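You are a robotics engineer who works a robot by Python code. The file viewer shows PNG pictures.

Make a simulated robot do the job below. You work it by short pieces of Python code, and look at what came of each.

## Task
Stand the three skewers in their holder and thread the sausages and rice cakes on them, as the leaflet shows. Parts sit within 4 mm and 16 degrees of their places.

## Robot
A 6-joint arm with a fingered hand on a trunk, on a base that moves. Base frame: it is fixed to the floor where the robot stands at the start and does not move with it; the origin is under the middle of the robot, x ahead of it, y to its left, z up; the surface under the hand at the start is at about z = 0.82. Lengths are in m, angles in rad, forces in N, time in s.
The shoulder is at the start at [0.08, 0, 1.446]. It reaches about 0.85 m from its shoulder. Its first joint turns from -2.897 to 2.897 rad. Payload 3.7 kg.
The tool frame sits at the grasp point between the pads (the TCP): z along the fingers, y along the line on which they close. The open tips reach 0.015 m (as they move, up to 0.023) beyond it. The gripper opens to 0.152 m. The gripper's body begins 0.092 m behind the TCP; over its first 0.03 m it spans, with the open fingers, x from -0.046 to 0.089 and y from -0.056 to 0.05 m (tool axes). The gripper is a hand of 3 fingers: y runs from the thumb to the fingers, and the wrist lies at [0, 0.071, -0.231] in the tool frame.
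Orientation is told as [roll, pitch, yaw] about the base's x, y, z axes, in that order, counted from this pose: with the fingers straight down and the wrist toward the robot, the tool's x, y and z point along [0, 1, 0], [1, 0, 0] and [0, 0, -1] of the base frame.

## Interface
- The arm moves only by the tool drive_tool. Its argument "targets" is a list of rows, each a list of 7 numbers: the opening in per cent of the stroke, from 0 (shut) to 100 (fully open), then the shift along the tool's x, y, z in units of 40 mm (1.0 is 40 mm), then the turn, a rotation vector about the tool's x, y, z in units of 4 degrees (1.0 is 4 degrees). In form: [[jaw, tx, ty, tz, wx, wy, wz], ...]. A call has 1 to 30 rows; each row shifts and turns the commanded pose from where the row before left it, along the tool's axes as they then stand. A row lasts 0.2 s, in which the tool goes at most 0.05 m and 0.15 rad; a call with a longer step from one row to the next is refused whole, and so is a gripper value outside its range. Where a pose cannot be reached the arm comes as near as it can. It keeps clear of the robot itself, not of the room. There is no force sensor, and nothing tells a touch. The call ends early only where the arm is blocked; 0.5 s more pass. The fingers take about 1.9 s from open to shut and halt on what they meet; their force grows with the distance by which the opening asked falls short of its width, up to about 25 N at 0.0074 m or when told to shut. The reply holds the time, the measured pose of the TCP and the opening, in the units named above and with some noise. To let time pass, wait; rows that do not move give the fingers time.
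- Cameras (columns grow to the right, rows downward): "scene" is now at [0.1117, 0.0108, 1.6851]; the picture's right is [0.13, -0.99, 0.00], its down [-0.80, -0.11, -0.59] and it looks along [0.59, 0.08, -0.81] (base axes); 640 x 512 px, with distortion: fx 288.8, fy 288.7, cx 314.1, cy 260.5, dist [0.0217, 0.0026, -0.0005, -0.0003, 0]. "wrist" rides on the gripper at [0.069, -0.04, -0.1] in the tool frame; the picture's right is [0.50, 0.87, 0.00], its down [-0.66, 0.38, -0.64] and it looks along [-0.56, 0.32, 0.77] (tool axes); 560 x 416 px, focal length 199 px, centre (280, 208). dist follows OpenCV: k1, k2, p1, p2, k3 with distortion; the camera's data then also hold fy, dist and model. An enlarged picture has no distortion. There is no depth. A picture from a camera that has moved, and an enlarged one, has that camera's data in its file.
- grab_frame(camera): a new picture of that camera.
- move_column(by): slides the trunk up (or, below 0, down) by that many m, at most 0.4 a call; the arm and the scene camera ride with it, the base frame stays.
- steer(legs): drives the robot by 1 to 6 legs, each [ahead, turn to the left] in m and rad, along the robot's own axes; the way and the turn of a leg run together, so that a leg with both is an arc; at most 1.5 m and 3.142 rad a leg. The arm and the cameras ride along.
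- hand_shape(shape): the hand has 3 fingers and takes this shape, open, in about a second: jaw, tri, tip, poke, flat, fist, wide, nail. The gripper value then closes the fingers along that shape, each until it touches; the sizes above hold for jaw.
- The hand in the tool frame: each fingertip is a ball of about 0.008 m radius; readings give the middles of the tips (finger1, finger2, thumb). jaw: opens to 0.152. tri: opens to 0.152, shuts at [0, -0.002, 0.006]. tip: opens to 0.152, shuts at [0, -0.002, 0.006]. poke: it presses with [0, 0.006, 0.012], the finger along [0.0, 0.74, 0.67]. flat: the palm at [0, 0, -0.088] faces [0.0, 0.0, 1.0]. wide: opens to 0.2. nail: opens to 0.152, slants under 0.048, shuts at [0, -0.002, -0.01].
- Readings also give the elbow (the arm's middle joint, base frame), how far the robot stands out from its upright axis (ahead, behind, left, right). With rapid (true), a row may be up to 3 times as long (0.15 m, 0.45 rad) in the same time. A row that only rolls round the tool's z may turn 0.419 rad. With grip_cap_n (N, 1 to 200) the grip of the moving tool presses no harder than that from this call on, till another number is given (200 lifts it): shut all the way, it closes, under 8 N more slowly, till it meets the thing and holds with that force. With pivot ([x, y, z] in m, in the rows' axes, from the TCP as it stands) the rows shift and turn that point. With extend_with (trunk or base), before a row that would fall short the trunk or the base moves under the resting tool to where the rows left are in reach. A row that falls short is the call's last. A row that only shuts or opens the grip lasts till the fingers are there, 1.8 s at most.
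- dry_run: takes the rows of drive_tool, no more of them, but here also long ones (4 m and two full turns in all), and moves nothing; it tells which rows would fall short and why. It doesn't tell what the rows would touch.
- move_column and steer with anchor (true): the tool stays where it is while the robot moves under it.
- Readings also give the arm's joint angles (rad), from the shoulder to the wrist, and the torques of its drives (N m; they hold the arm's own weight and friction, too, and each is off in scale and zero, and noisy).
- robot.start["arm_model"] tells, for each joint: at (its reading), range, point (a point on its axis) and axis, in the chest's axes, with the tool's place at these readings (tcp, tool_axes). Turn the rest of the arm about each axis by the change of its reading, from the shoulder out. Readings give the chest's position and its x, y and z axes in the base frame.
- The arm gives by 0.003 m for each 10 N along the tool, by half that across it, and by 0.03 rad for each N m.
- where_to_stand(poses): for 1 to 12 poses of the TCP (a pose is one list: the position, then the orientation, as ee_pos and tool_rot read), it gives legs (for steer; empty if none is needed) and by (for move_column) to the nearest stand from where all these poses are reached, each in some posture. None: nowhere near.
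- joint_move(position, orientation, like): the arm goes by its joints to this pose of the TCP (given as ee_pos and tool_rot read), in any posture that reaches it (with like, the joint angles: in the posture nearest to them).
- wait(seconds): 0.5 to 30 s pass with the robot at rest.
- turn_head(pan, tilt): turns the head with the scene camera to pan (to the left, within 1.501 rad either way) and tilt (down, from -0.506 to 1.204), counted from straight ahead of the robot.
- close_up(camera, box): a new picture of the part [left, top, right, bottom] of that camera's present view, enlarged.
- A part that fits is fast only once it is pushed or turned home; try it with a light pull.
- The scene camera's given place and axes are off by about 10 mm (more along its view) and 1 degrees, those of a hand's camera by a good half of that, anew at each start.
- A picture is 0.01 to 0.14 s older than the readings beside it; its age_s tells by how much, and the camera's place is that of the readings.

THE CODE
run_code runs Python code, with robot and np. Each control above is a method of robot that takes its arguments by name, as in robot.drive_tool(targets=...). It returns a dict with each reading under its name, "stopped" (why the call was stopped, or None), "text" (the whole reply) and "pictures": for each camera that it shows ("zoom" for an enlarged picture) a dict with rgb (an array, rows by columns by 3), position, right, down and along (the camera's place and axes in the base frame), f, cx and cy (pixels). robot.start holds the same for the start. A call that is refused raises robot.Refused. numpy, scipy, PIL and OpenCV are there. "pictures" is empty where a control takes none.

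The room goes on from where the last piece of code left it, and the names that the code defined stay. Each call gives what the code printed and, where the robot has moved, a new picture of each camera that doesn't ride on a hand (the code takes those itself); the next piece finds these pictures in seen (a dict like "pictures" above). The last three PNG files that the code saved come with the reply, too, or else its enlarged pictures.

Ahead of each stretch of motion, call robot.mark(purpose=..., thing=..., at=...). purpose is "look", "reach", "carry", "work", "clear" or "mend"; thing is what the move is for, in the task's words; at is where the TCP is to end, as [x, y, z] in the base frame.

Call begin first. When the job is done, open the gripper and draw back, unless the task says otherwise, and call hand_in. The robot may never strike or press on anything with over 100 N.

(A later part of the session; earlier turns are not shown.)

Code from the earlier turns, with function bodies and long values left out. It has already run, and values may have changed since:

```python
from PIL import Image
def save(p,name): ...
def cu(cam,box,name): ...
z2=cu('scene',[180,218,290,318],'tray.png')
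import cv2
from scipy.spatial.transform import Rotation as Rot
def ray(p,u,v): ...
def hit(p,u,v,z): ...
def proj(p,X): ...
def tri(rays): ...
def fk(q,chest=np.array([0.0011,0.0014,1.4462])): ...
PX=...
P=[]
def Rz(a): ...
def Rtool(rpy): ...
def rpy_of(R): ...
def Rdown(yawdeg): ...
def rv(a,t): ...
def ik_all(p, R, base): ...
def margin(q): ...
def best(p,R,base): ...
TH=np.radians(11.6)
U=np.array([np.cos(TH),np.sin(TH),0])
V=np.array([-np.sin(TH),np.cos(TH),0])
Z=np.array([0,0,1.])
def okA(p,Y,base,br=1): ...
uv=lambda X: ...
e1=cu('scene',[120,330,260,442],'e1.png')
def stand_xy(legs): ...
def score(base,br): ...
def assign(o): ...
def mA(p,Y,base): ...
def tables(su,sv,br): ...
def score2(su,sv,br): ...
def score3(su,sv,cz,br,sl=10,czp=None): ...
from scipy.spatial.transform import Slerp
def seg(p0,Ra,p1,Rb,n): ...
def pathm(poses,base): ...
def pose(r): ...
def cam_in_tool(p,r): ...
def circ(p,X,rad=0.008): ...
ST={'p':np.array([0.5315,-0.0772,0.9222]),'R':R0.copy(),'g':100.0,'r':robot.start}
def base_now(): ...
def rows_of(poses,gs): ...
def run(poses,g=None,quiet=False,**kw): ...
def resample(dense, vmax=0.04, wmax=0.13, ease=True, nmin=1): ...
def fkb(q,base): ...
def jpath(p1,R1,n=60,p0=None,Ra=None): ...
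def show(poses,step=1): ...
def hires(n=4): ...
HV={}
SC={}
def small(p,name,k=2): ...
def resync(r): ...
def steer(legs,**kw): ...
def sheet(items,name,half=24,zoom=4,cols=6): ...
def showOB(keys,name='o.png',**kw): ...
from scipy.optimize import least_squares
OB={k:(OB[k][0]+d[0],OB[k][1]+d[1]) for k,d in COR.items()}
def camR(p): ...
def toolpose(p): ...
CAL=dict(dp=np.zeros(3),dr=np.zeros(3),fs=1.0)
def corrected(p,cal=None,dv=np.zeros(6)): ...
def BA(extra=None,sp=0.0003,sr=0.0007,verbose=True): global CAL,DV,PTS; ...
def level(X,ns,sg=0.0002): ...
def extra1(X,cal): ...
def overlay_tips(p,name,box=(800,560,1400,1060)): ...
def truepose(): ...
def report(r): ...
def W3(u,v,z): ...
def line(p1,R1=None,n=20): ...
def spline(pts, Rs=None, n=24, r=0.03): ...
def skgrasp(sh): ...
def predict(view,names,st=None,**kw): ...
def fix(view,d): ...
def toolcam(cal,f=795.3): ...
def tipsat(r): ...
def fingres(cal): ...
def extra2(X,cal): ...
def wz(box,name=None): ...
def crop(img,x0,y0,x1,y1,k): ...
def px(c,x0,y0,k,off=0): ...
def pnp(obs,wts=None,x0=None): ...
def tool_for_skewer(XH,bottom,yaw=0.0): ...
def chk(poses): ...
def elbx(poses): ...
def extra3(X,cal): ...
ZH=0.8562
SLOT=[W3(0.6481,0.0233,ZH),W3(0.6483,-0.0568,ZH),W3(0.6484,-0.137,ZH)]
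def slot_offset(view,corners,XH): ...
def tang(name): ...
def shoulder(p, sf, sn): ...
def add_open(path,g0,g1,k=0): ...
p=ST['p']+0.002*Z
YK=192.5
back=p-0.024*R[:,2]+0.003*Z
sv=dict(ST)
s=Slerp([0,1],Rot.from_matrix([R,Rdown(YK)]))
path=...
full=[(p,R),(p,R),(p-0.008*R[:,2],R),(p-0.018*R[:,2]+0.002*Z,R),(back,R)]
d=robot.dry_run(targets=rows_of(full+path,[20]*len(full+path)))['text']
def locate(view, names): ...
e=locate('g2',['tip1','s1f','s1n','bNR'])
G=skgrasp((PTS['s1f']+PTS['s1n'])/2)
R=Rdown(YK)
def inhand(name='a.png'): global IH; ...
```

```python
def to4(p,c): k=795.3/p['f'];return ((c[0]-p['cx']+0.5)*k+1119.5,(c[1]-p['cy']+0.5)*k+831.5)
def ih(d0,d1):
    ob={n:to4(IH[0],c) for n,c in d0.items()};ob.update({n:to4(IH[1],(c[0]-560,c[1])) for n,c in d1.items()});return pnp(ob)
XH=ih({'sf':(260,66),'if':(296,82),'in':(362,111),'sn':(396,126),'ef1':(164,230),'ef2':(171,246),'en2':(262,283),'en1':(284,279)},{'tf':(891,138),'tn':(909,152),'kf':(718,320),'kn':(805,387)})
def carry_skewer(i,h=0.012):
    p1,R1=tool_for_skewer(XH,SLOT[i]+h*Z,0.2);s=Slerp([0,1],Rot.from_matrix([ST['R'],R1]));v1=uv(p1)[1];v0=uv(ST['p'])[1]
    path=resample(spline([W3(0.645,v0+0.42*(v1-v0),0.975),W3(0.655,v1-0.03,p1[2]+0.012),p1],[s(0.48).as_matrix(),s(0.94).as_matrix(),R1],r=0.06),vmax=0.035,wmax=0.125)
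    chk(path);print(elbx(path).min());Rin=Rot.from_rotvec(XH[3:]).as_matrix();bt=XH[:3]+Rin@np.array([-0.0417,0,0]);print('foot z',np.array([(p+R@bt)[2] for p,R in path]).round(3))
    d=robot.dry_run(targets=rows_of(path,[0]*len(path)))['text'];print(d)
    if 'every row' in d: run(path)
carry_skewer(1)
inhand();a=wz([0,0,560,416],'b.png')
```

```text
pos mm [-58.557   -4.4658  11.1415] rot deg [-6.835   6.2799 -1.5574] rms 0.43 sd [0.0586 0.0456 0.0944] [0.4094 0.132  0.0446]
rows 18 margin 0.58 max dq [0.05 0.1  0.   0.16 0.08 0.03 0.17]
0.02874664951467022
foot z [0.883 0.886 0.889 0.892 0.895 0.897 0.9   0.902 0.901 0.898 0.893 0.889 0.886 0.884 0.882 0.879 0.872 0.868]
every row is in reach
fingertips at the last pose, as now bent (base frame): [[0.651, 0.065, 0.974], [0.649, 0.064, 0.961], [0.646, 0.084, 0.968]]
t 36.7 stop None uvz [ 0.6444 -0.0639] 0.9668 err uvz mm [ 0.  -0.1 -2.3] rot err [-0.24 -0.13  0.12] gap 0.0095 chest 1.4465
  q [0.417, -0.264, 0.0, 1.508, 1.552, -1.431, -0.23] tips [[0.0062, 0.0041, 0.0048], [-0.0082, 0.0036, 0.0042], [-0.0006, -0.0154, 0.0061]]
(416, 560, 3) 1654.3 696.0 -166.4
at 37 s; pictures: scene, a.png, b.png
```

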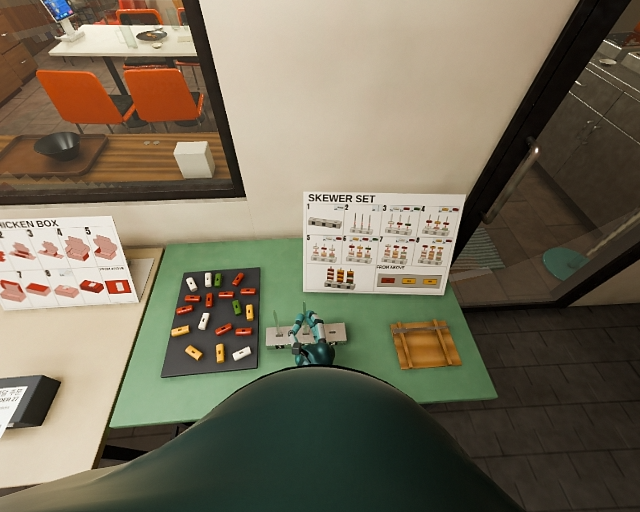

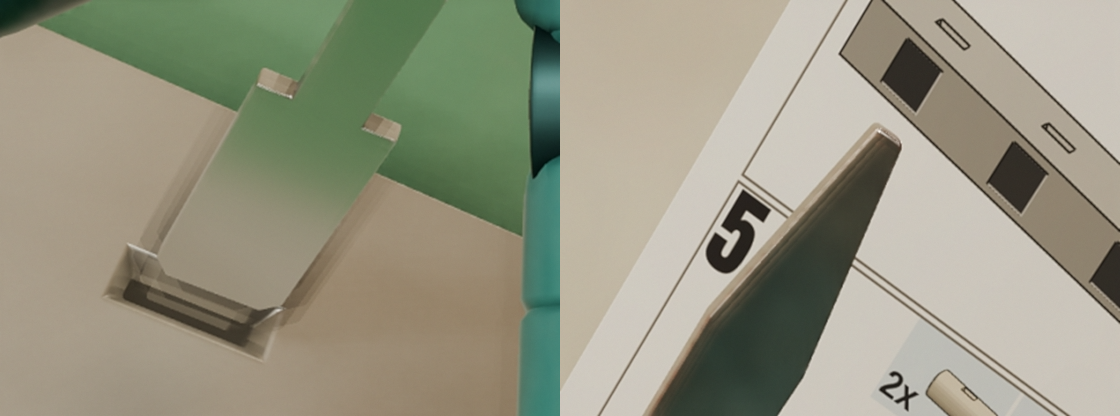

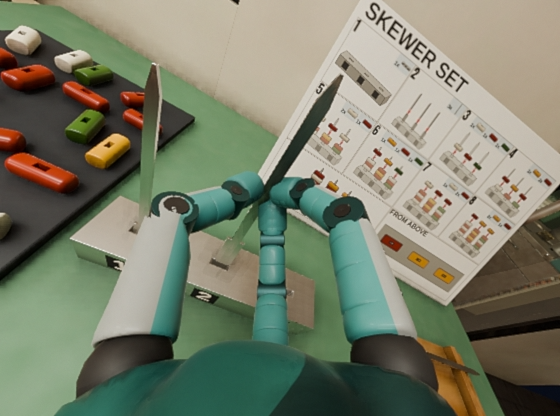

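```python
XH=ih({'sf':(257,84),'if':(293,99),'in':(361,127),'sn':(395,142),'ef1':(159,258),'ef2':(166,274),'en2':(258,310),'en1':(281,305)},{'tf':(881,131),'tn':(901,147),'kf':(708,318),'kn':(803,378)})
HV['i2']=hires()
PTS['hFL']=W3(0.6748,0.0627,ZH);PTS['hFR']=W3(0.676,-0.1763,ZH)
for i in (0,2):
    for n,(du,dv_) in dict(FL=(1,1),FR=(1,-1),NL=(-1,1),NR=(-1,-1)).items(): PTS[f'o{i+1}{n}']=SLOT[i]+W3(du*0.00375,dv_*0.01055,0)
predict('i2',['o2FL','o2NL','o2NR','hNL','hFL','hNR','hFR','l2TL','l2TR','l2BL'],1)
```

```text
pos mm [-59.0066  -4.1644   9.221 ] rot deg [-6.0651  4.228  -1.7609] rms 0.28 sd [0.0541 0.044  0.0869] [0.4106 0.1307 0.0416]
at 37 s; pictures: o.png
```

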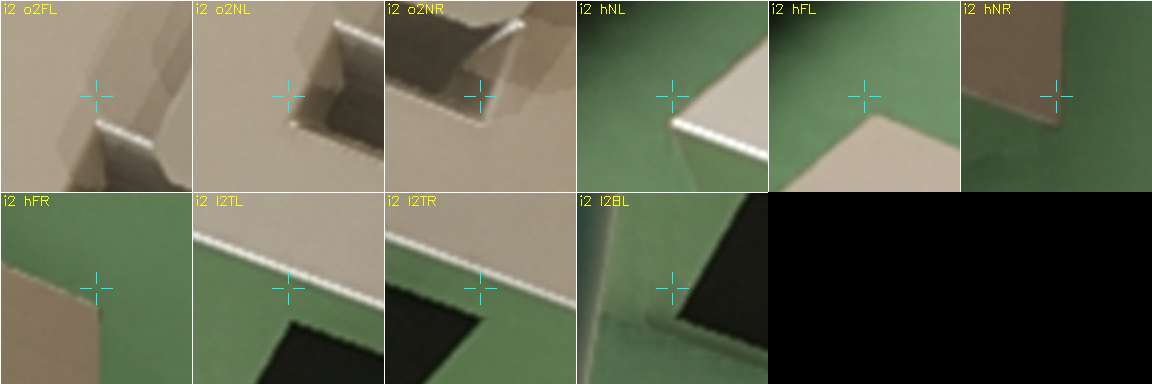

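```python
fix('i2',{'o2FL':(1,26),'o2NL':(3,28),'o2NR':(6,29),'hNL':(-1,26),'hFL':(11,17),'hNR':(3,31),'hFR':(4,20),'l2TL':(4,33),'l2TR':(3,31),'l2BL':(5,29)})
e=locate('i2',['o2FL','o2NL','o2NR','hNL','hNR','l2TL','l2TR','l2BL'])
def insert(i,e):
    ST['p']=ST['p']+e
    p1,R1=tool_for_skewer(XH,SLOT[i],0.2);print('lateral move',uv(p1-ST['p'])*1000,'height',(ST['p']-p1)[2])
    run([(p1+Z*h,R1) for h in(0.008,0.003,-0.003,-0.011,-0.020,-0.028,-0.032,-0.0345)])
    a=tang('a.png');print(ST['r']['joint torques']);return a
a=insert(1,e)
```

```text
shift mm [1.1794 1.212  0.4725 1.4989] rms 0.53 true-cmd uvz [ 1.419   0.8182 -1.8482]
lateral move [-1.7043 -0.5452] height 0.010045940787982155
t 38.8 stop None uvz [ 0.6431 -0.0665] 0.9266 err uvz mm [-1.  -3.   3.9] rot err [-0.12 -0.14  0.18] gap 0.0091 chest 1.4466
  q [0.428, -0.183, 0.0, 1.213, 1.613, -1.443, -0.471] tips [[0.0068, 0.0036, 0.0049], [-0.007, 0.004, 0.0036], [-0.0006, -0.0154, 0.0061]]
[-0.14, 1.46, -0.27, 2.81, 0.13, 0.12, 0.19]
at 39 s; pictures: scene, a.png
```

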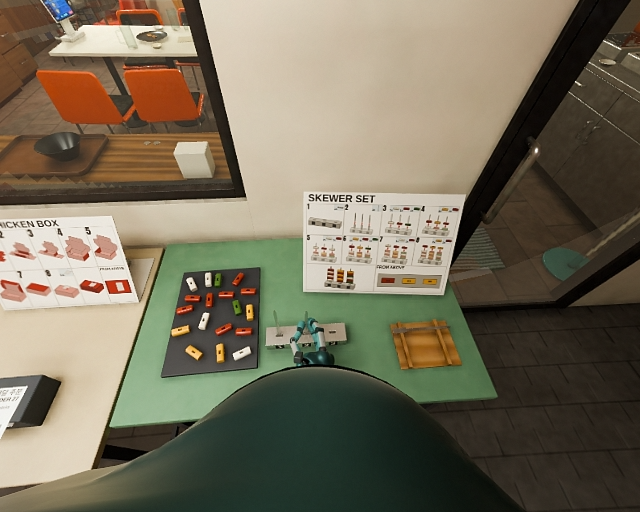

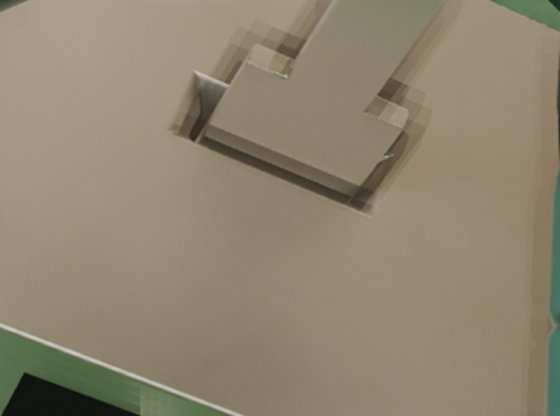

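```python
def release_skewer():
    p=ST['p']+0.0025*Z;R=ST['R']
    robot.mark(purpose='clear',thing='skewer',at=(p-0.024*R[:,2]).tolist())
    back=p-0.026*R[:,2]+0.004*Z
    return [(p,R),(p,R),(p-0.008*R[:,2],R),(p-0.018*R[:,2]+0.002*Z,R),(back,R)]
full=release_skewer()
G=skgrasp((PTS['s2f']+PTS['s2n'])/2);G[2]=0.8468
sv=dict(ST);ST['p']=full[-1][0]
s=Slerp([0,1],Rot.from_matrix([ST['R'],Rdown(YK)]))
path=resample(spline([W3(0.62,-0.13,0.945),W3(0.63,-0.29,0.955),G+0.07*Z,G+0.022*Z],[s(0.12).as_matrix(),s(0.6).as_matrix(),Rdown(YK),Rdown(YK)],r=0.05),vmax=0.04,wmax=0.135)
ST.update(sv)
chk(full+path+[(G,Rdown(YK))]);print(elbx(full+path).min());d=robot.dry_run(targets=rows_of(full+path+[(G,Rdown(YK))],[20]*(len(full+path)+1)))['text'];print(d)
if 'every row' in d:
    run(full[:-1],[0,20,20,20],quiet=True)
    HV['r2']=hires()
    robot.mark(purpose='reach',thing='third skewer',at=G.tolist())
    run([full[-1]]+path,20)
    HV['g3']=hires();small(HV['r2'],'a.png');predict('g3',['tip2','s2f','s2n','bNR'],1)
    SC['two']=cu('scene',[262,300,352,362],'b.png')
```

```text
rows 24 margin 0.41 max dq [0.08 0.11 0.   0.25 0.1  0.13 0.21]
0.03451442299936699
every row is in reach
fingertips at the last pose, as now bent (base frame): [[0.714, -0.296, 0.844], [0.711, -0.282, 0.845], [0.731, -0.285, 0.843]]
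t 45.1 stop None uvz [ 0.6422 -0.4257] 0.8691 err uvz mm [-1.6 -0.8  0.3] rot err [ 0.32  0.11 -0.05] gap 0.0297 chest 1.4461
  q [0.7, 0.609, 0.0, 0.764, 0.646, -1.011, 1.977] tips [[0.0197, 0.0113, 0.006], [-0.0194, 0.0119, 0.0062], [-0.0006, -0.0244, 0.0056]]
at 45 s; pictures: scene, a.png, o.png, b.png
```

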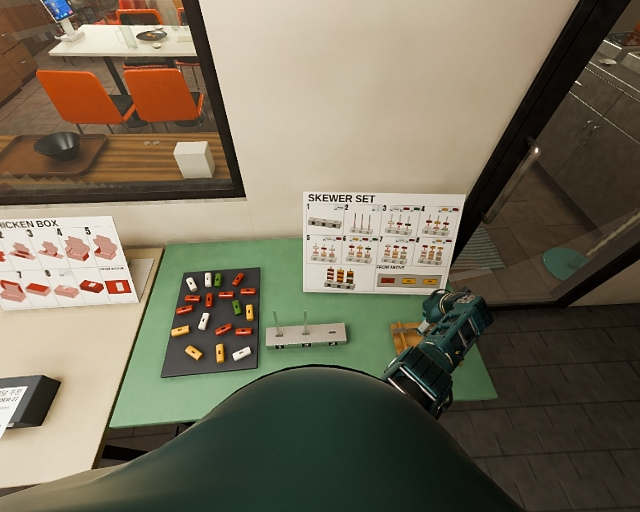

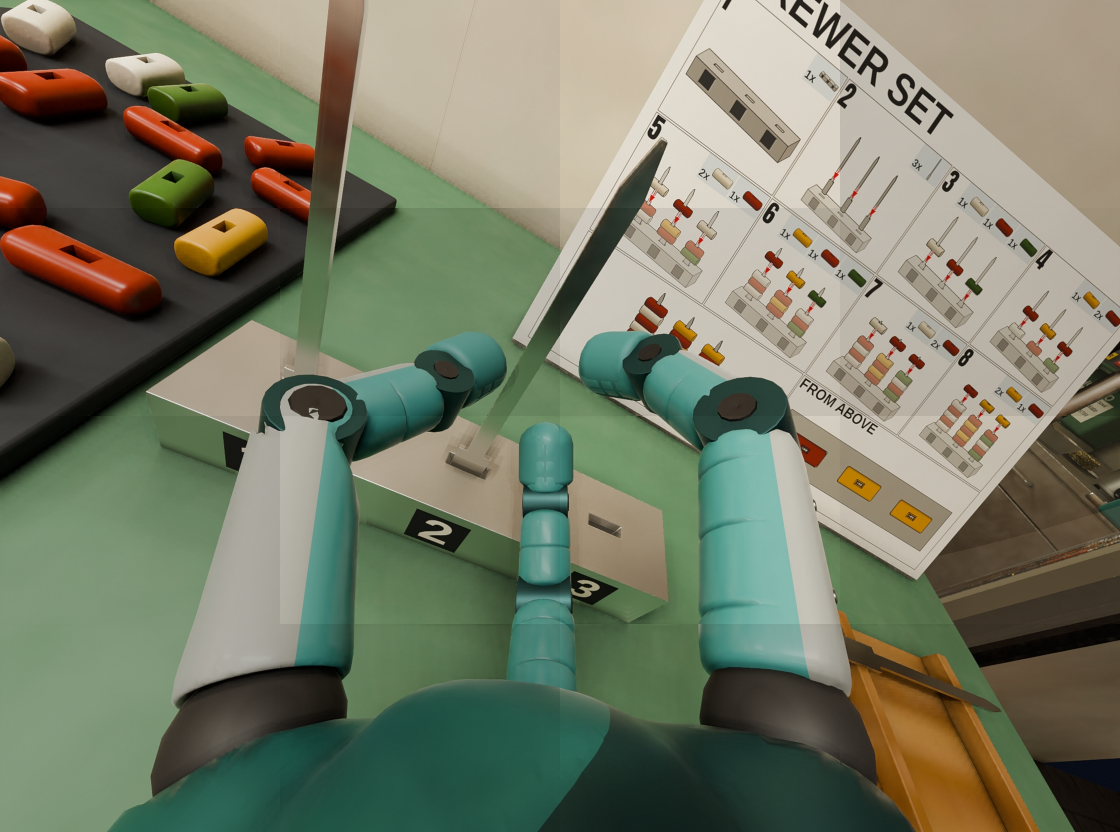

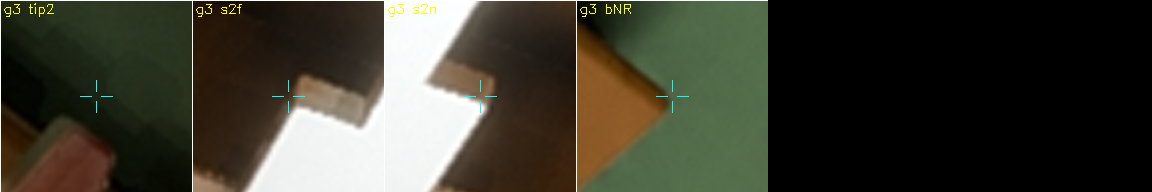

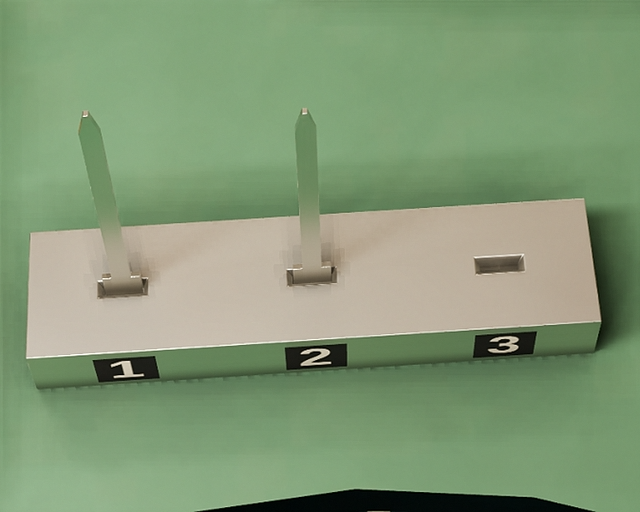

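```python
fix('g3',{'tip2':(0,42),'s2f':(8,11),'s2n':(8,9),'bNR':(-1,12)})
e=locate('g3',['tip2','s2f','s2n','bNR'])
ST['p']=ST['p']+e
R=Rdown(YK)
run([(G+Z*h,R) for h in(0.016,0.007,0.001,0,0,0)],[20,20,20,20,20,0])
robot.mark(purpose='carry',thing='third skewer',at=(SLOT[2]+0.067*Z).tolist())
run([(G+Z*h,R) for h in (0.004,0.012,0.026,0.042,0.05)])
inhand();a=wz([160,40,400,290],'b.png')
```

```text
shift mm [ 0.9942 -0.584   0.1654 -1.2807] rms 0.75 true-cmd uvz [-0.7805 -1.5235  0.5026]
t 47.3 stop None uvz [ 0.6447 -0.4248] 0.8471 err uvz mm [0.8 0.1 0.3] rot err [ 0.14  0.08 -0.05] gap 0.0086 chest 1.4461
  q [0.695, 0.667, 0.0, 0.562, 0.712, -0.892, 1.868] tips [[0.0086, 0.0051, 0.0072], [-0.0101, 0.0063, 0.0053], [0.0001, -0.0163, 0.0068]]
t 48.8 stop None uvz [ 0.643  -0.4243] 0.8982 err uvz mm [-0.9  0.6  1.4] rot err [ 0.12  0.   -0.01] gap 0.0083 chest 1.4461
  q [0.696, 0.565, 0.0, 0.956, 0.599, -1.127, 2.077] tips [[0.0057, 0.0033, 0.0048], [-0.0059, 0.0036, 0.004], [0.0005, -0.0146, 0.0068]]
(416, 560, 3) 1654.3 696.0 -166.4
at 49 s; pictures: scene, a.png, b.png
```

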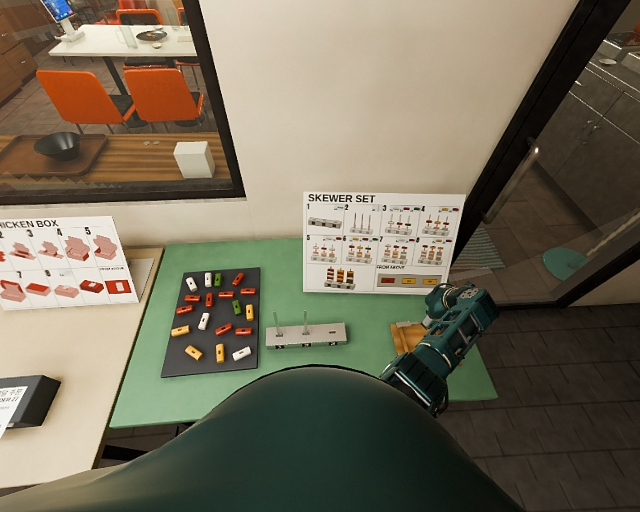

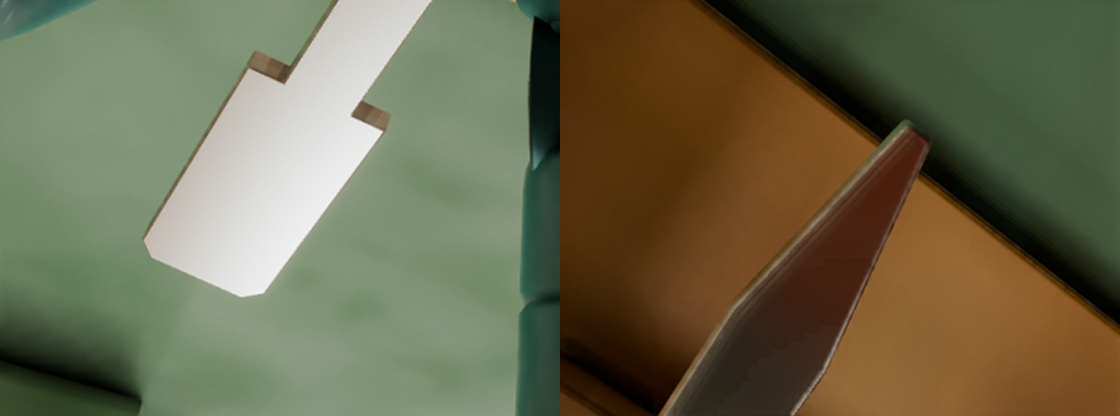

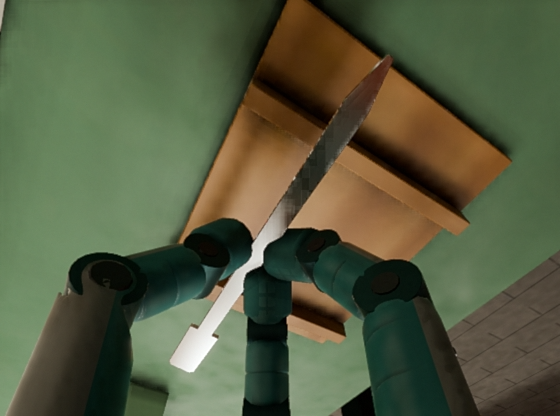

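```python
XH=ih({'sf':(248,68),'if':(285,85),'in':(352,115),'sn':(386,131),'ef1':(144,239),'ef2':(151,256),'en2':(242,297),'en1':(265,293)},{'tf':(912,127),'tn':(930,143),'kf':(741,307),'kn':(826,372)})
XH0=XH.copy();XH=XH+np.array([-0.0003,0.0002,-0.002,0,np.radians(-1.5),np.radians(-0.2)])
carry_skewer(2)
HV['i3']=hires();predict('i3',['o3FL','o3NL','o3NR','hNL','hNR','hFR','l2TL','l2TR','l2BL'],1)
inhand();a=wz([0,0,560,416],'b.png')
```

```text
pos mm [-57.8997  -5.6704   9.64  ] rot deg [-7.844   4.4622 -0.4519] rms 0.42 sd [0.0514 0.0434 0.0839] [0.4102 0.1293 0.0415]
rows 19 margin 0.29 max dq [0.03 0.1  0.   0.18 0.08 0.06 0.16]
0.07717158447863498
foot z [0.889 0.892 0.894 0.896 0.899 0.901 0.903 0.904 0.904 0.902 0.898 0.894 0.89  0.886 0.884 0.881 0.878 0.872 0.868]
every row is in reach
fingertips at the last pose, as now bent (base frame): [[0.666, -0.013, 0.975], [0.665, -0.013, 0.963], [0.662, 0.006, 0.969]]
t 53.1 stop None uvz [ 0.6443 -0.1437] 0.967 err uvz mm [-0.3  0.2 -1.4] rot err [-0.07 -0.11 -0.12] gap 0.0083 chest 1.4461
  q [0.705, -0.082, 0.0, 1.295, 1.484, -1.723, -0.328] tips [[0.0057, 0.0033, 0.0048], [-0.0059, 0.0036, 0.004], [0.0005, -0.0146, 0.0068]]
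(416, 560, 3) 1654.3 696.0 -166.4
at 53 s; pictures: scene, o.png, a.png, b.png
```

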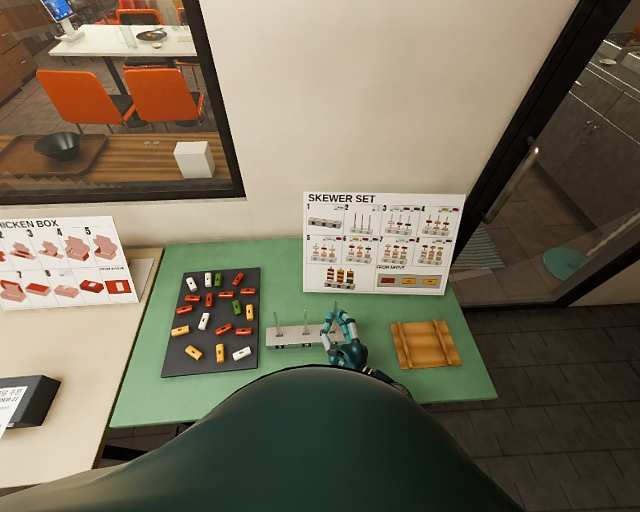

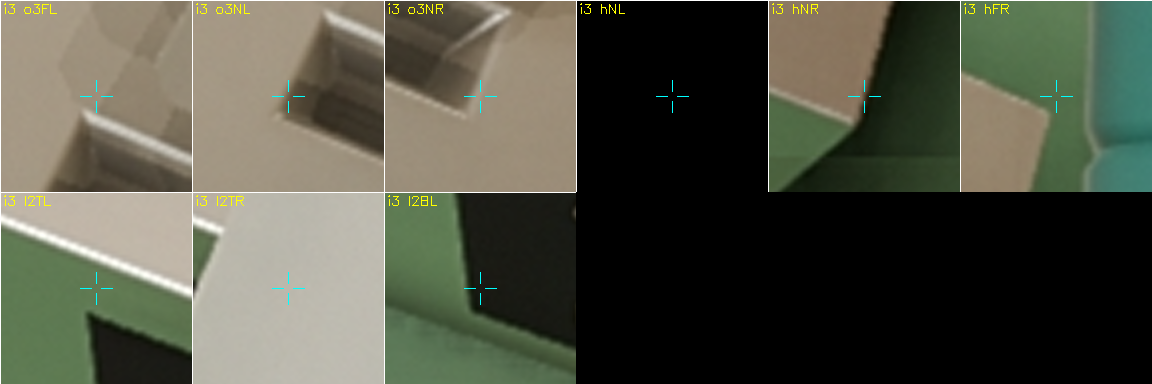

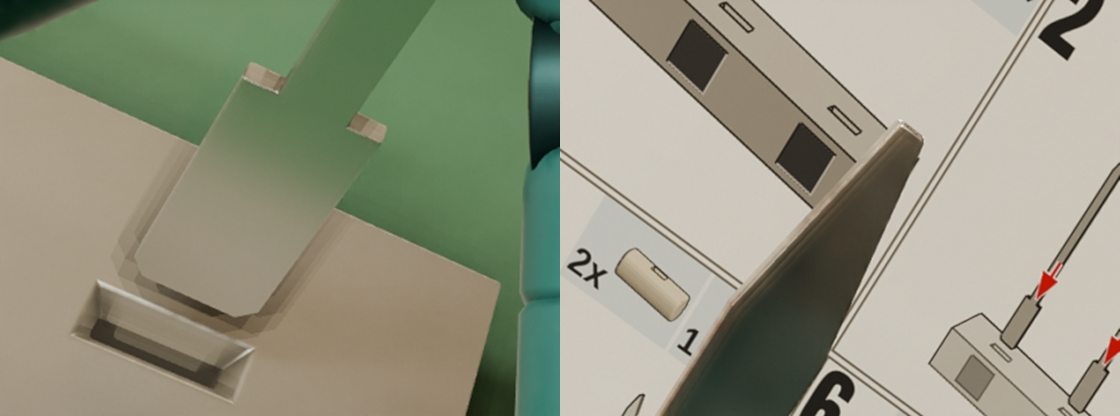

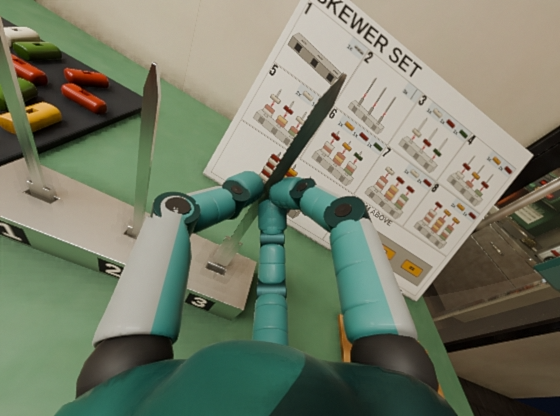

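```python
XH=ih({'sf':(243,79),'if':(279,95),'in':(347,127),'sn':(381,143),'ef1':(134,258),'ef2':(141,275),'en2':(233,316),'en1':(257,313)},{'tf':(903,124),'tn':(922,140),'kf':(733,303)})
fix('i3',{'o3FL':(-10,15),'o3NL':(-12,22),'o3NR':(-11,19),'hNL':None,'hNR':(-7,28),'hFR':(-6,16),'l2TL':(-9,24),'l2TR':None,'l2BL':(-9,22)})
e=locate('i3',['o3FL','o3NL','o3NR','hNR','l2TL','l2BL'])
a=insert(2,e)
```

```text
pos mm [-58.2472  -5.9027   8.2477] rot deg [-8.2734  2.7633 -0.3542] rms 0.35 sd [0.0507 0.0423 0.0788] [0.4119 0.1302 0.0394]
shift mm [0.8946 0.2952 1.0672 0.8426] rms 0.66 true-cmd uvz [ 0.6108  0.3547 -0.2973]
lateral move [-1.3194 -0.6246] height 0.011613068530846538
t 54.9 stop None uvz [ 0.6442 -0.1442] 0.9238 err uvz mm [0.3 0.  1.8] rot err [ 0.32 -0.34 -0.03] gap 0.0083 chest 1.4456
  q [0.712, 0.019, 0.0, 0.977, 1.447, -1.716, -0.55] tips [[0.0057, 0.0033, 0.0048], [-0.0064, 0.0034, 0.0041], [-0.0005, -0.0168, 0.0067]]
[-0.62, 3.45, -0.35, 2.65, -0.05, 0.17, 0.24]
at 55 s; pictures: scene, a.png
```

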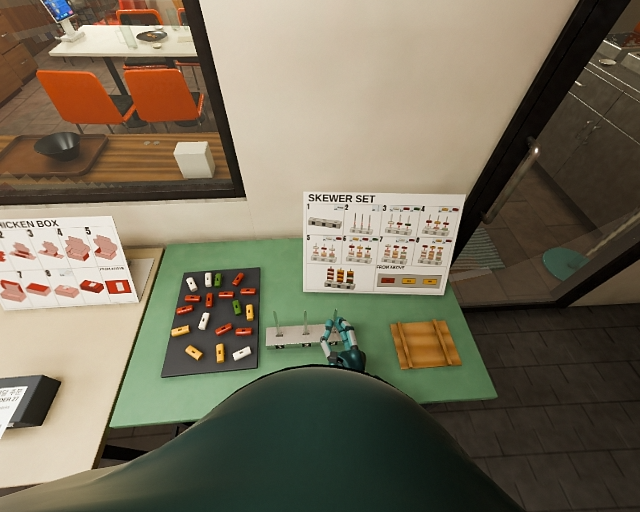

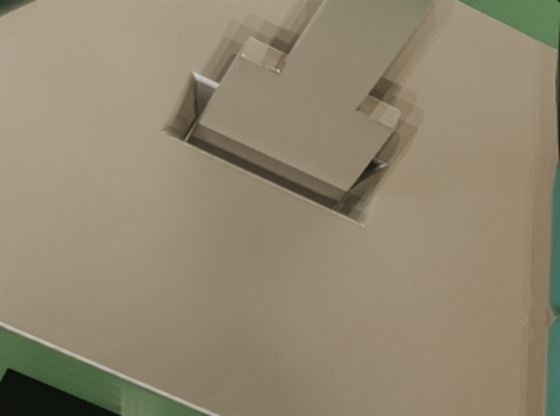

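```python
full=release_skewer()
p,R=full[-1];full+=[(p-0.012*R[:,2]+0.01*Z,R)]
run(full,[0,20,20,20,20,20])
HV['r3']=hires();small(HV['r3'],'a.png')
SC['three']=cu('scene',[262,296,352,358],'b.png')
SC['trayA']=cu('scene',[170,262,262,324],'c.png')
SC['trayB']=cu('scene',[158,312,262,382],'d.png')
```

```text
t 57.3 stop None uvz [ 0.6064 -0.1491] 0.9392 err uvz mm [-0.   0.7 -1. ] rot err [0.05 0.17 0.05] gap 0.0316 chest 1.4468
  q [0.857, -0.073, 0.0, 1.159, 1.384, -1.85, -0.475] tips [[0.0205, 0.0118, 0.0063], [-0.0216, 0.0121, 0.0059], [0.0007, -0.0228, 0.0065]]
at 57 s; pictures: scene, b.png, c.png, d.png
```

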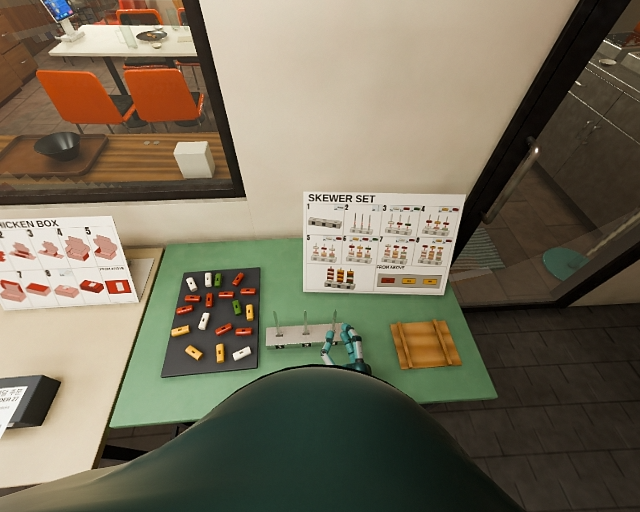

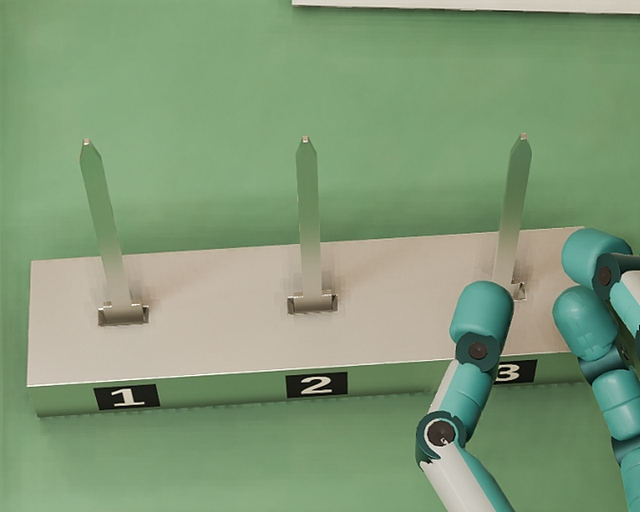

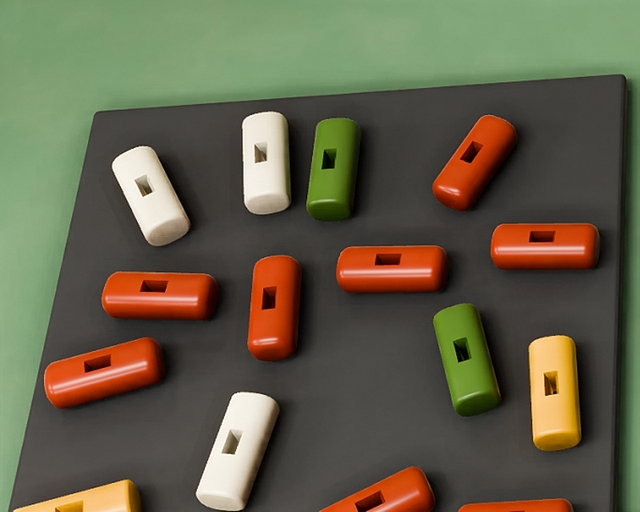

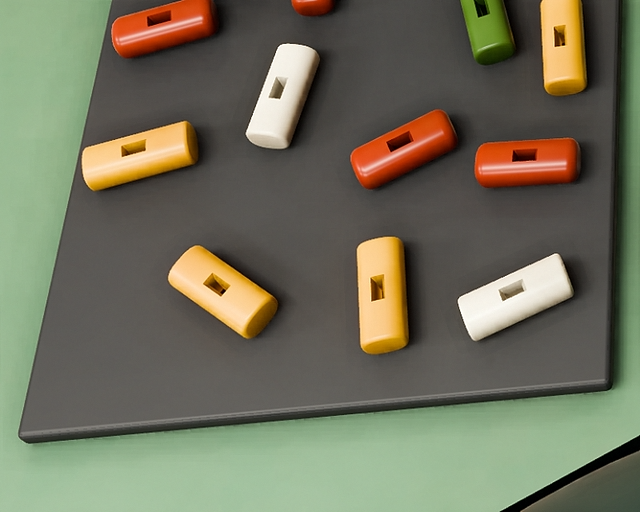

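```python
SC['z2']=z2
SOB={'hold0':dict(hNL=(31,293),hFL=(31,185),hFR=(578,154),hNR=(596,260),o2FL=(285,216),o2FR=(334,214),o2NL=(287,231),o2NR=(335,229),l2TL=(284,287),l2TR=(345,283),l2BL=(285,319),l2BR=(344,315)),
'rack0':dict(bNL=(120,427),bNR=(602,392),bFL=(33,111),tip0=(603,309),tip1=(554,197),tip2=(519,117)),
'two':dict(hNL=(27,358),hFL=(30,233),hFR=(584,198),hNR=(601,321),l2TL=(285,348),l2TR=(347,344),l2BL=(287,370),l2BR=(347,366)),
'three':dict(hNL=(28,386),hFL=(31,261),l2TL=(286,376),l2TR=(347,372))}
HOB={'z2':{i:PX[i][1] for i in range(18)},
'trayA':{0:(143,185),1:(261,152),2:(329,159),3:(471,152),4:(154,286),5:(269,298),6:(387,259),7:(541,236),8:(98,363),9:(461,349),10:(551,383),11:(232,441)},
'trayB':{8:(159,18),10:(560,36),11:(278,88),12:(133,148),13:(400,141),14:(525,155),15:(216,284),16:(377,287),17:(512,290)},
'h1':{k:(2*a_,2*b_) for k,(a_,b_) in {1:(31,187),2:(88,207),3:(205,238),6:(92,274),7:(231,296),9:(118,349),10:(186,392),14:(77,491)}.items()},
'i1':{k:(2*a_,2*b_) for k,(a_,b_) in {0:(166,153),1:(253,188),2:(291,212),3:(369,257),4:(115,175),5:(190,224),6:(287,257),7:(387,301),9:(298,313),10:(345,355),11:(60,256),13:(140,346),14:(255,415),17:(125,526)}.items()}}
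GRP={'hold0':0,'rack0':0,'z2':0,'two':1,'three':2,'trayA':2,'trayB':2}
def scor(p,x,dv=np.zeros(6)):
    Rc=camR(p);q=dict(p);R2=Rot.from_rotvec(dv[3:]).as_matrix()@Rc@Rot.from_rotvec(x[3:6]).as_matrix()
    q.update(position=p['position']+Rc@x[:3]+dv[:3],right=R2[:,0],down=R2[:,1],along=R2[:,2],cx=p['cx']-0.5,cy=p['cy']-0.5);return q
def fS(x,det=False):
    dv=x[6:24].reshape(3,6);dw=x[24:30].reshape(2,3);zt=x[30];XY=x[31:].reshape(18,2);res=[]
    for v,o in SOB.items():
        q=scor(SC[v],x,dv[GRP[v]]);r_=np.concatenate([proj(q,PTS[n])-c for n,c in o.items()]);res+=list(r_)
        if det: print(v,np.sqrt(np.mean(r_**2)).round(2))
    for v,o in HOB.items():
        q=scor(SC[v],x,dv[GRP[v]]) if v in SC else corrected(HV[v],None,np.r_[dw[['h1','i1'].index(v)],0,0,0])
        r_=np.concatenate([proj(q,np.r_[XY[n],zt])-c for n,c in o.items()])/(1 if v in SC else 1.5);res+=list(r_)
        if det: print(v,np.sqrt(np.mean(r_**2)).round(2))
    return np.r_[res,x[:3]/0.012,x[3:6]/0.02,(dv/([0.001]*3+[0.001]*3)).ravel(),dw.ravel()/0.0007]
s=least_squares(fS,np.r_[np.zeros(30),0.846,np.ravel([p['xy'] for p in P])],x_scale=0.001,loss='soft_l1');fS(s.x,True)
SX=s.x;print(SX[:3]*1000,np.degrees(SX[3:6]),SX[6:30]*1000,'hole z',SX[30])
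for i in range(18): print(i,uv(SX[31+2*i:33+2*i]),(uv(SX[31+2*i:33+2*i]-P[i]['xy'])*1000).round(1))
q=scor(SC['three'],SX,SX[18:24])
print('tips',[uv(hit(q,*c,1.0063)) for c in[(86.5,141),(305.5,139),(524,136)]])
Image.fromarray(HV['i1']['rgb'][560:1200,0:900]).save('a.png')
```

```text
hold0 0.67
rack0 1.7
two 0.54
three 0.56
z2 0.42
trayA 0.65
trayB 0.2
h1 1.37
i1 1.77
[ 0.406   8.4667 -5.1379] [ 0.6546  0.202  -0.4281] [-0.0748  0.0904  0.3597  0.1902 -0.18   -0.1702  0.0872 -0.1065 -0.2647 -0.0954  0.0224 -0.139  -0.0696  0.0053 -0.0849 -0.1069  0.1286  0.331   0.1079
  0.2306 -1.3342 -0.3911 -0.7271  0.0307] hole z 0.8513737845171084
0 [0.8555 0.3226] [-2.  -4.1]
1 [0.8714 0.2697] [-2.1 -3.4]
2 [0.8655 0.2358] [-1.6 -3.2]
3 [0.8643 0.1668] [-0.9 -3.4]
4 [0.7991 0.3078] [-2.2 -4.8]
5 [0.789  0.2532] [-1.9 -4. ]
6 [0.8068 0.2011] [-1.7 -3.7]
7 [0.8147 0.1295] [-1.  -3.9]
8 [0.7593 0.3257] [-2.6 -4.7]
9 [0.7564 0.1615] [-1.7 -4.4]
10 [0.7366 0.1194] [-1.8 -4.9]
11 [0.7161 0.2587] [-3.  -4.7]
12 [0.6882 0.3242] [-4.1 -5.4]
13 [0.6837 0.1939] [-2.6 -5.3]
14 [0.6726 0.132 ] [-1.9 -4.5]
15 [0.617 0.271] [-3.5 -5.3]
16 [0.6108 0.1957] [-2.7 -5. ]
17 [0.6055 0.1327] [-2.8 -5. ]
tips [array([0.6529, 0.0235]), array([ 0.6488, -0.0562]), array([ 0.6451, -0.136 ])]
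at 57 s; pictures: a.png
```

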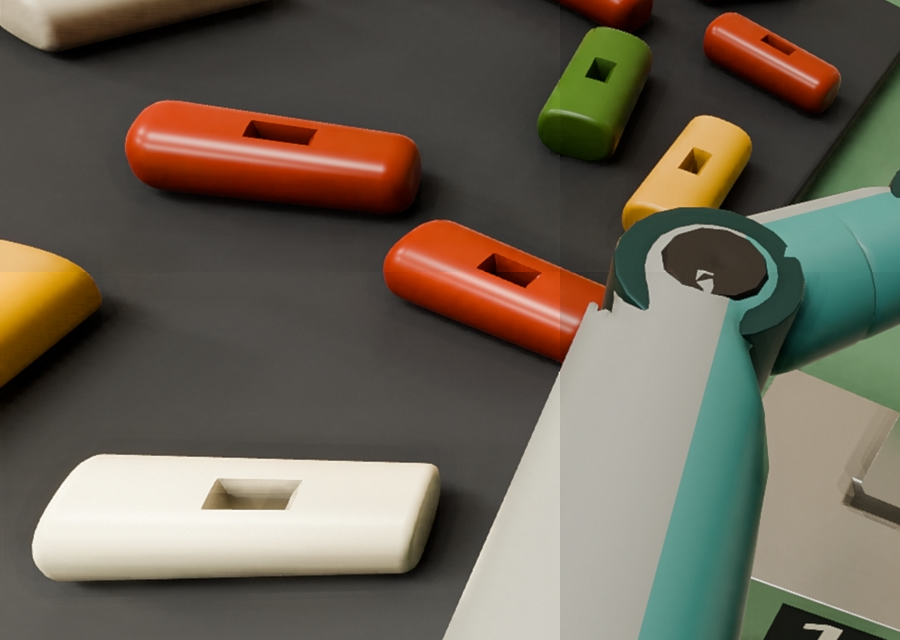

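```python
from scipy.spatial import ConvexHull
from scipy import ndimage as ndi
def body(L,W,H,n,fr,nth=48):
    th=np.linspace(0,2*np.pi,nth,endpoint=False);c,s_=np.cos(th),np.sin(th)
    cy,cz=np.sign(c)*np.abs(c)**(2/n),np.sign(s_)*np.abs(s_)**(2/n);out=[]
    for a_ in np.linspace(0,np.pi/2,6):
        x=L/2-fr+fr*np.sin(a_);k=fr*(1-np.cos(a_))
        for sg in(1,-1): out.append(np.stack([np.full(nth,sg*x),(W/2-k)*cy,(H/2-k)*cz],1))
    return np.vstack(out)
def cmask(img,c):
    h=cv2.cvtColor(np.ascontiguousarray(img),cv2.COLOR_RGB2HSV_FULL).astype(float);H_=h[...,0]*360/256;S=h[...,1]/255;Vv=h[...,2]/255
    if c=='R': m=((H_<24)|(H_>345))&(S>0.5)&(Vv>0.16)
    if c=='Y': m=(H_>24)&(H_<56)&(S>0.36)&(Vv>0.25)
    if c=='G': m=(H_>66)&(H_<112)&(S>0.56)&(Vv>0.10)
    if c=='W': m=(Vv>0.42)&(S<0.36)&((H_<70)|(S<0.08))
    return m
def blob(img,c,seedpts):
    m=cmask(img,c);m=ndi.binary_opening(m,iterations=1);m=ndi.binary_closing(m,iterations=2);m=ndi.binary_fill_holes(m);lab,n=ndi.label(m)
    sp=np.round(seedpts).astype(int);sp=sp[(sp[:,0]>=0)&(sp[:,0]<m.shape[1])&(sp[:,1]>=0)&(sp[:,1]<m.shape[0])]
    l=lab[sp[:,1],sp[:,0]];l=l[l>0]
    if len(l)==0: return None
    return lab==np.bincount(l).argmax()
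DIRS=np.stack([np.cos(np.linspace(0,2*np.pi,48,endpoint=False)),np.sin(np.linspace(0,2*np.pi,48,endpoint=False))])
def supp(m):
    cs=cv2.findContours(m.astype(np.uint8),cv2.RETR_EXTERNAL,cv2.CHAIN_APPROX_NONE)[0];c=max(cs,key=len)[:,0].astype(float);return (c@DIRS).max(0)+0.5
CAMS={'z2':scor(z2,SX,SX[6:12]),'trayA':scor(SC['trayA'],SX,SX[18:24]),'trayB':scor(SC['trayB'],SX,SX[18:24]),'h1':corrected(HV['h1'],None,np.r_[SX[24:27],0,0,0]),'i1':corrected(HV['i1'],None,np.r_[SX[27:30],0,0,0])}
use={'z2':range(18),'trayA':range(12),'trayB':[11,12,13,14,15,16,17],'h1':[3,6,7,9,10,14],'i1':[0,3,5,6,7,9,13,17]}
SUP=[]
for v,ids in use.items():
    for i in ids:
        X=np.r_[SX[31+2*i:33+2*i],0.843];d=np.array([np.cos(np.radians(P[i]['ang'])),np.sin(np.radians(P[i]['ang'])),0])
        m=blob(CAMS[v]['rgb'],P[i]['c'],proj(CAMS[v],np.array([X+d*t for t in np.linspace(-.018,.018,9)])));SUP.append((v,i,supp(m)))
def shp(x,c): return (x[0],x[1],x[2],x[3]*1000,x[4] if c=='R' else x[5])
def fP(x):
    res=[];B={c:body(*shp(x,c)) for c in 'RW'}
    for v,i,h in SUP:
        X=B['R' if P[i]['c']=='R' else 'W']@Rz(x[9+3*i]*10).T+[x[7+3*i],x[8+3*i],x[6]]
        res.append((proj(CAMS[v],X)@DIRS).max(0)-h)
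    for v,o in HOB.items():
        for i,c in o.items(): res.append((proj(CAMS[v],[x[7+3*i],x[8+3*i],x[6]+x[2]/2])-c)*2)
    return np.concatenate(res)
x0=np.r_[0.05,0.021,0.019,0.0025,0.005,0.002,0.842,np.ravel([[*SX[31+2*i:33+2*i],np.radians(P[i]['ang'])/10] for i in range(18)])]
s=least_squares(fP,x0,x_scale=0.001,loss='soft_l1',max_nfev=30);print(s.x[:7],np.sqrt(np.mean(s.fun**2)),np.median(np.abs(s.fun)))
SHP=s.x[:7].copy()
for i in range(18):
    P[i]['xy']=s.x[7+3*i:9+3*i].copy();P[i]['ang']=np.degrees(s.x[9+3*i]*10);print(i,P[i]['c'],uv(P[i]['xy']),round(P[i]['ang'],1))
BODY={c:body(*shp(SHP,c)) for c in 'RWYG'};ZC=SHP[6];HH=SHP[2]/2
def draw(im,q,c,t,R,col=(255,0,255)):
    X=proj(q,BODY[c]@R.T+t);cv2.polylines(im,[(X[ConvexHull(X).vertices]*16).astype(np.int32)],True,col,1,cv2.LINE_AA,4)
    X=proj(q,HOLE@R.T+t);cv2.polylines(im,[(X*16).astype(np.int32)],True,col,1,cv2.LINE_AA,4)
HOLE=np.array([[.006,.0033,HH-.0002],[.006,-.0033,HH-.0002],[-.006,-.0033,HH-.0002],[-.006,.0033,HH-.0002]])
for v,nm_,bx in(('i1','a.png',(0,250,900,1200)),('trayA','b.png',(0,0,640,512))):
    im=np.ascontiguousarray(CAMS[v]['rgb']).copy()
    for p in P: draw(im,CAMS[v],p['c'],np.r_[p['xy'],ZC],Rz(np.radians(p['ang'])))
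    Image.fromarray(im[bx[1]:bx[3],bx[0]:bx[2]]).save(nm_)
```

```text
[0.0503 0.0208 0.0172 0.0027 0.0051 0.0017 0.8423] 1.6767061135994776 0.7044678654119201
0 W [0.8562 0.3232] 40.8
1 W [0.8717 0.2701] 21.4
2 G [0.8654 0.2361] 13.6
3 R [0.8658 0.1677] 164.8
4 R [0.7992 0.3086] 97.0
5 R [0.7897 0.2537] 16.1
6 R [0.8073 0.2014] 100.0
7 R [0.8154 0.1296] 99.1
8 R [0.7599 0.3264] 118.1
9 G [0.7564 0.1614] 29.6
10 Y [0.7369 0.1195] 18.2
11 W [0.7166 0.2592] 2.6
12 Y [0.6884 0.3245] 116.6
13 R [0.684  0.1944] 129.5
14 R [0.673  0.1324] 101.5
15 Y [0.617  0.2714] 66.4
16 Y [0.6109 0.1959] 20.8
17 W [0.6057 0.1327] 124.6
at 57 s; pictures: a.png, b.png
```

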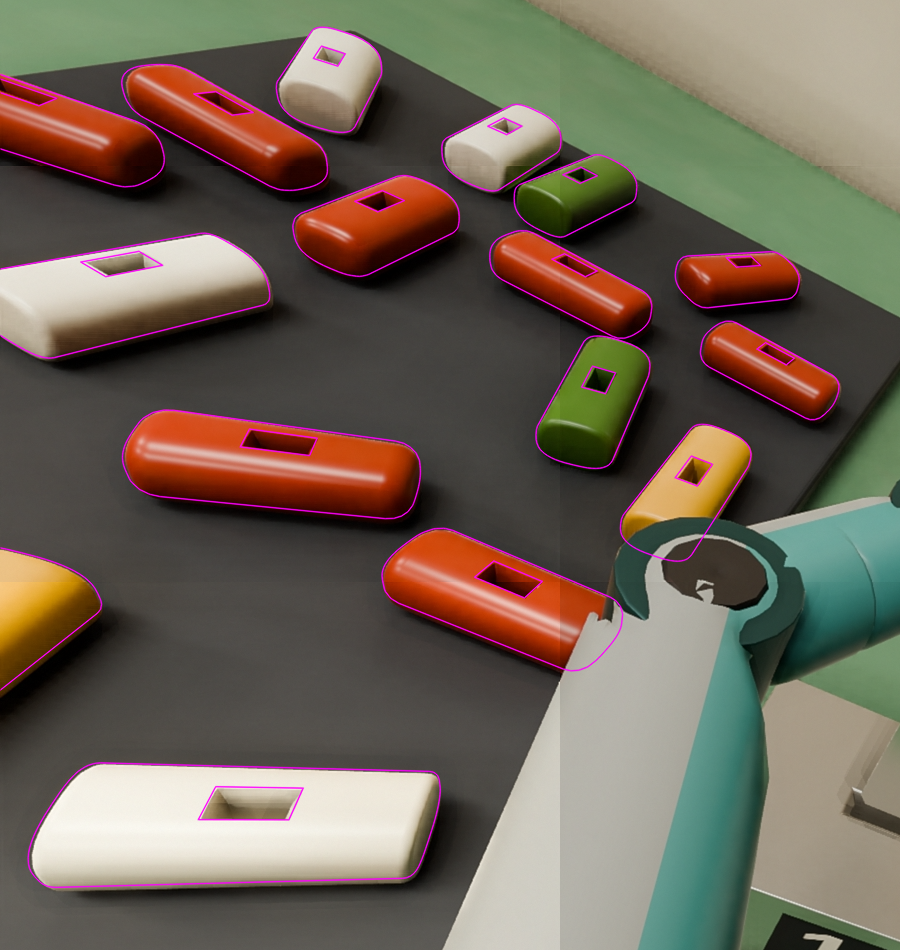

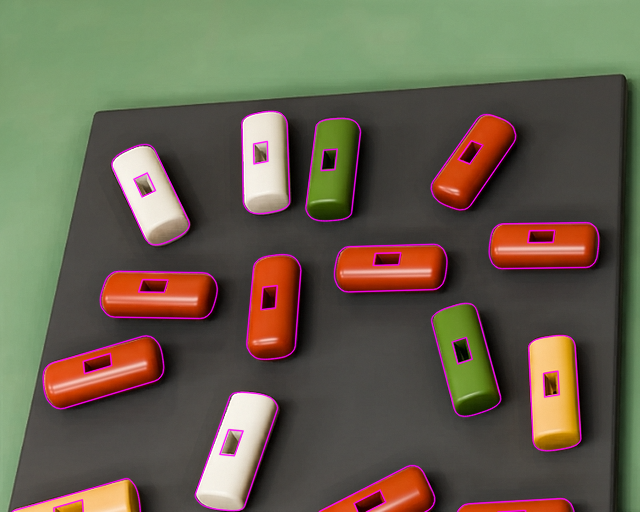

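```python
q=scor(e1,SX,SX[6:12]);print('leg',[uv(hit(q,*c,0)) for c in[(480,299),(502,299),(508,290),(366,402),(393,385)]],'corners',uv(hit(q,80,263,0.82)),uv(hit(q,129,88,0.82)))
qt=toolcam(CAL)
for nm_,c in(('distal pin',(885,737)),('middle pin',(622,806))):
    o,d=ray(qt,*c);print(nm_,[(o+d*(xx-o[0])/d[0]).round(4) for xx in(0.0105,0.013)])
o,d=ray(corrected(HV['end']),2*595,2*428);print('column foot',o+d*(0.25-o[2])/d[2])
ZG=0.8502
def fB(p,Y,base):
    q,m=best(p,Rdown(Y),base)
    if q is None or q[6]>0: return -1
    return min(m,q[3]-0.12,-q[5]-0.12)
def options(su,sv,cz,sl=8,czp=None):
    c=(su-0.08)*U+sv*V;b=(c[0],c[1],TH,cz);out=np.zeros((18,3));J=np.zeros((18,3),int)
    PL=np.array([[min(max(fB([*s[:2],1.028],11.8+60*j+d,b) for d in(-6,0,6)),fB([*s[:2],1.005],11.8+60*j,b),fB([*s[:2],0.93],11.8+60*j,b)) for j in range(6)] for s in SLOT])
    for i,p in enumerate(P):
        PK=[max(min(fB([*p['xy'],z],p['ang']-90+60*j+d,(b[0],b[1],b[2],zz)) for z in(ZG,0.89)) for d in(-sl,0,sl) for zz in (czp or [cz])) for j in range(6)]
        for s in range(3):
            v=[min(PK[j],max(PL[s,j],PL[s,(j+3)%6])) for j in range(6)];out[i,s]=max(v);J[i,s]=np.argmax(v)
    return out,J
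res=[]
for su in (0.34,0.36,0.38,0.40,0.42):
  for sv in (0.18,0.2,0.22,0.24,0.26):
    for cz in(1.46,1.478):
        o,J=options(su,sv,cz);res.append((*[float(x) for x in np.round(assign(o),3)],su,sv,cz,[int(i) for i in np.where(o.max(1)<0.02)[0]]))
for r in sorted(res,key=lambda r:-r[0])[:14]: print(r)
```

```text
leg [array([0.4918, 0.4257]), array([0.4901, 0.4   ]), array([0.4996, 0.394 ]), array([0.3918, 0.541 ]), array([0.4071, 0.5134])] corners [0.3385 0.4582] [0.4474 0.4581]
distal pin [array([ 0.0105, -0.0361, -0.0166]), array([ 0.013 , -0.0362, -0.0199])]
middle pin [array([ 0.0105, -0.0567, -0.044 ]), array([ 0.013 , -0.056 , -0.0463])]
column foot [-0.0805  0.1234  0.25  ]
(0.048, 4.555, 0.38, 0.24, 1.478, [])
(0.046, 5.192, 0.4, 0.24, 1.478, [])
(0.022, 5.551, 0.42, 0.22, 1.478, [])
(0.014, 5.112, 0.4, 0.22, 1.478, [])
(0.011, 5.453, 0.36, 0.26, 1.46, [])
(0.009, 4.835, 0.38, 0.22, 1.478, [])
(0.004, 6.571, 0.4, 0.24, 1.46, [])
(0.002, 6.092, 0.42, 0.24, 1.478, [])
(0.001, 5.408, 0.36, 0.24, 1.46, [])
(0.001, 5.934, 0.38, 0.24, 1.46, [])
(0.0, 5.093, 0.38, 0.26, 1.478, [])
(-0.006, 7.495, 0.42, 0.24, 1.46, [])
(-0.007, 6.3, 0.38, 0.26, 1.46, [])
(-0.018, 6.338, 0.42, 0.2, 1.478, [15])
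at 57 s; pictures: none, as the robot has not moved
```

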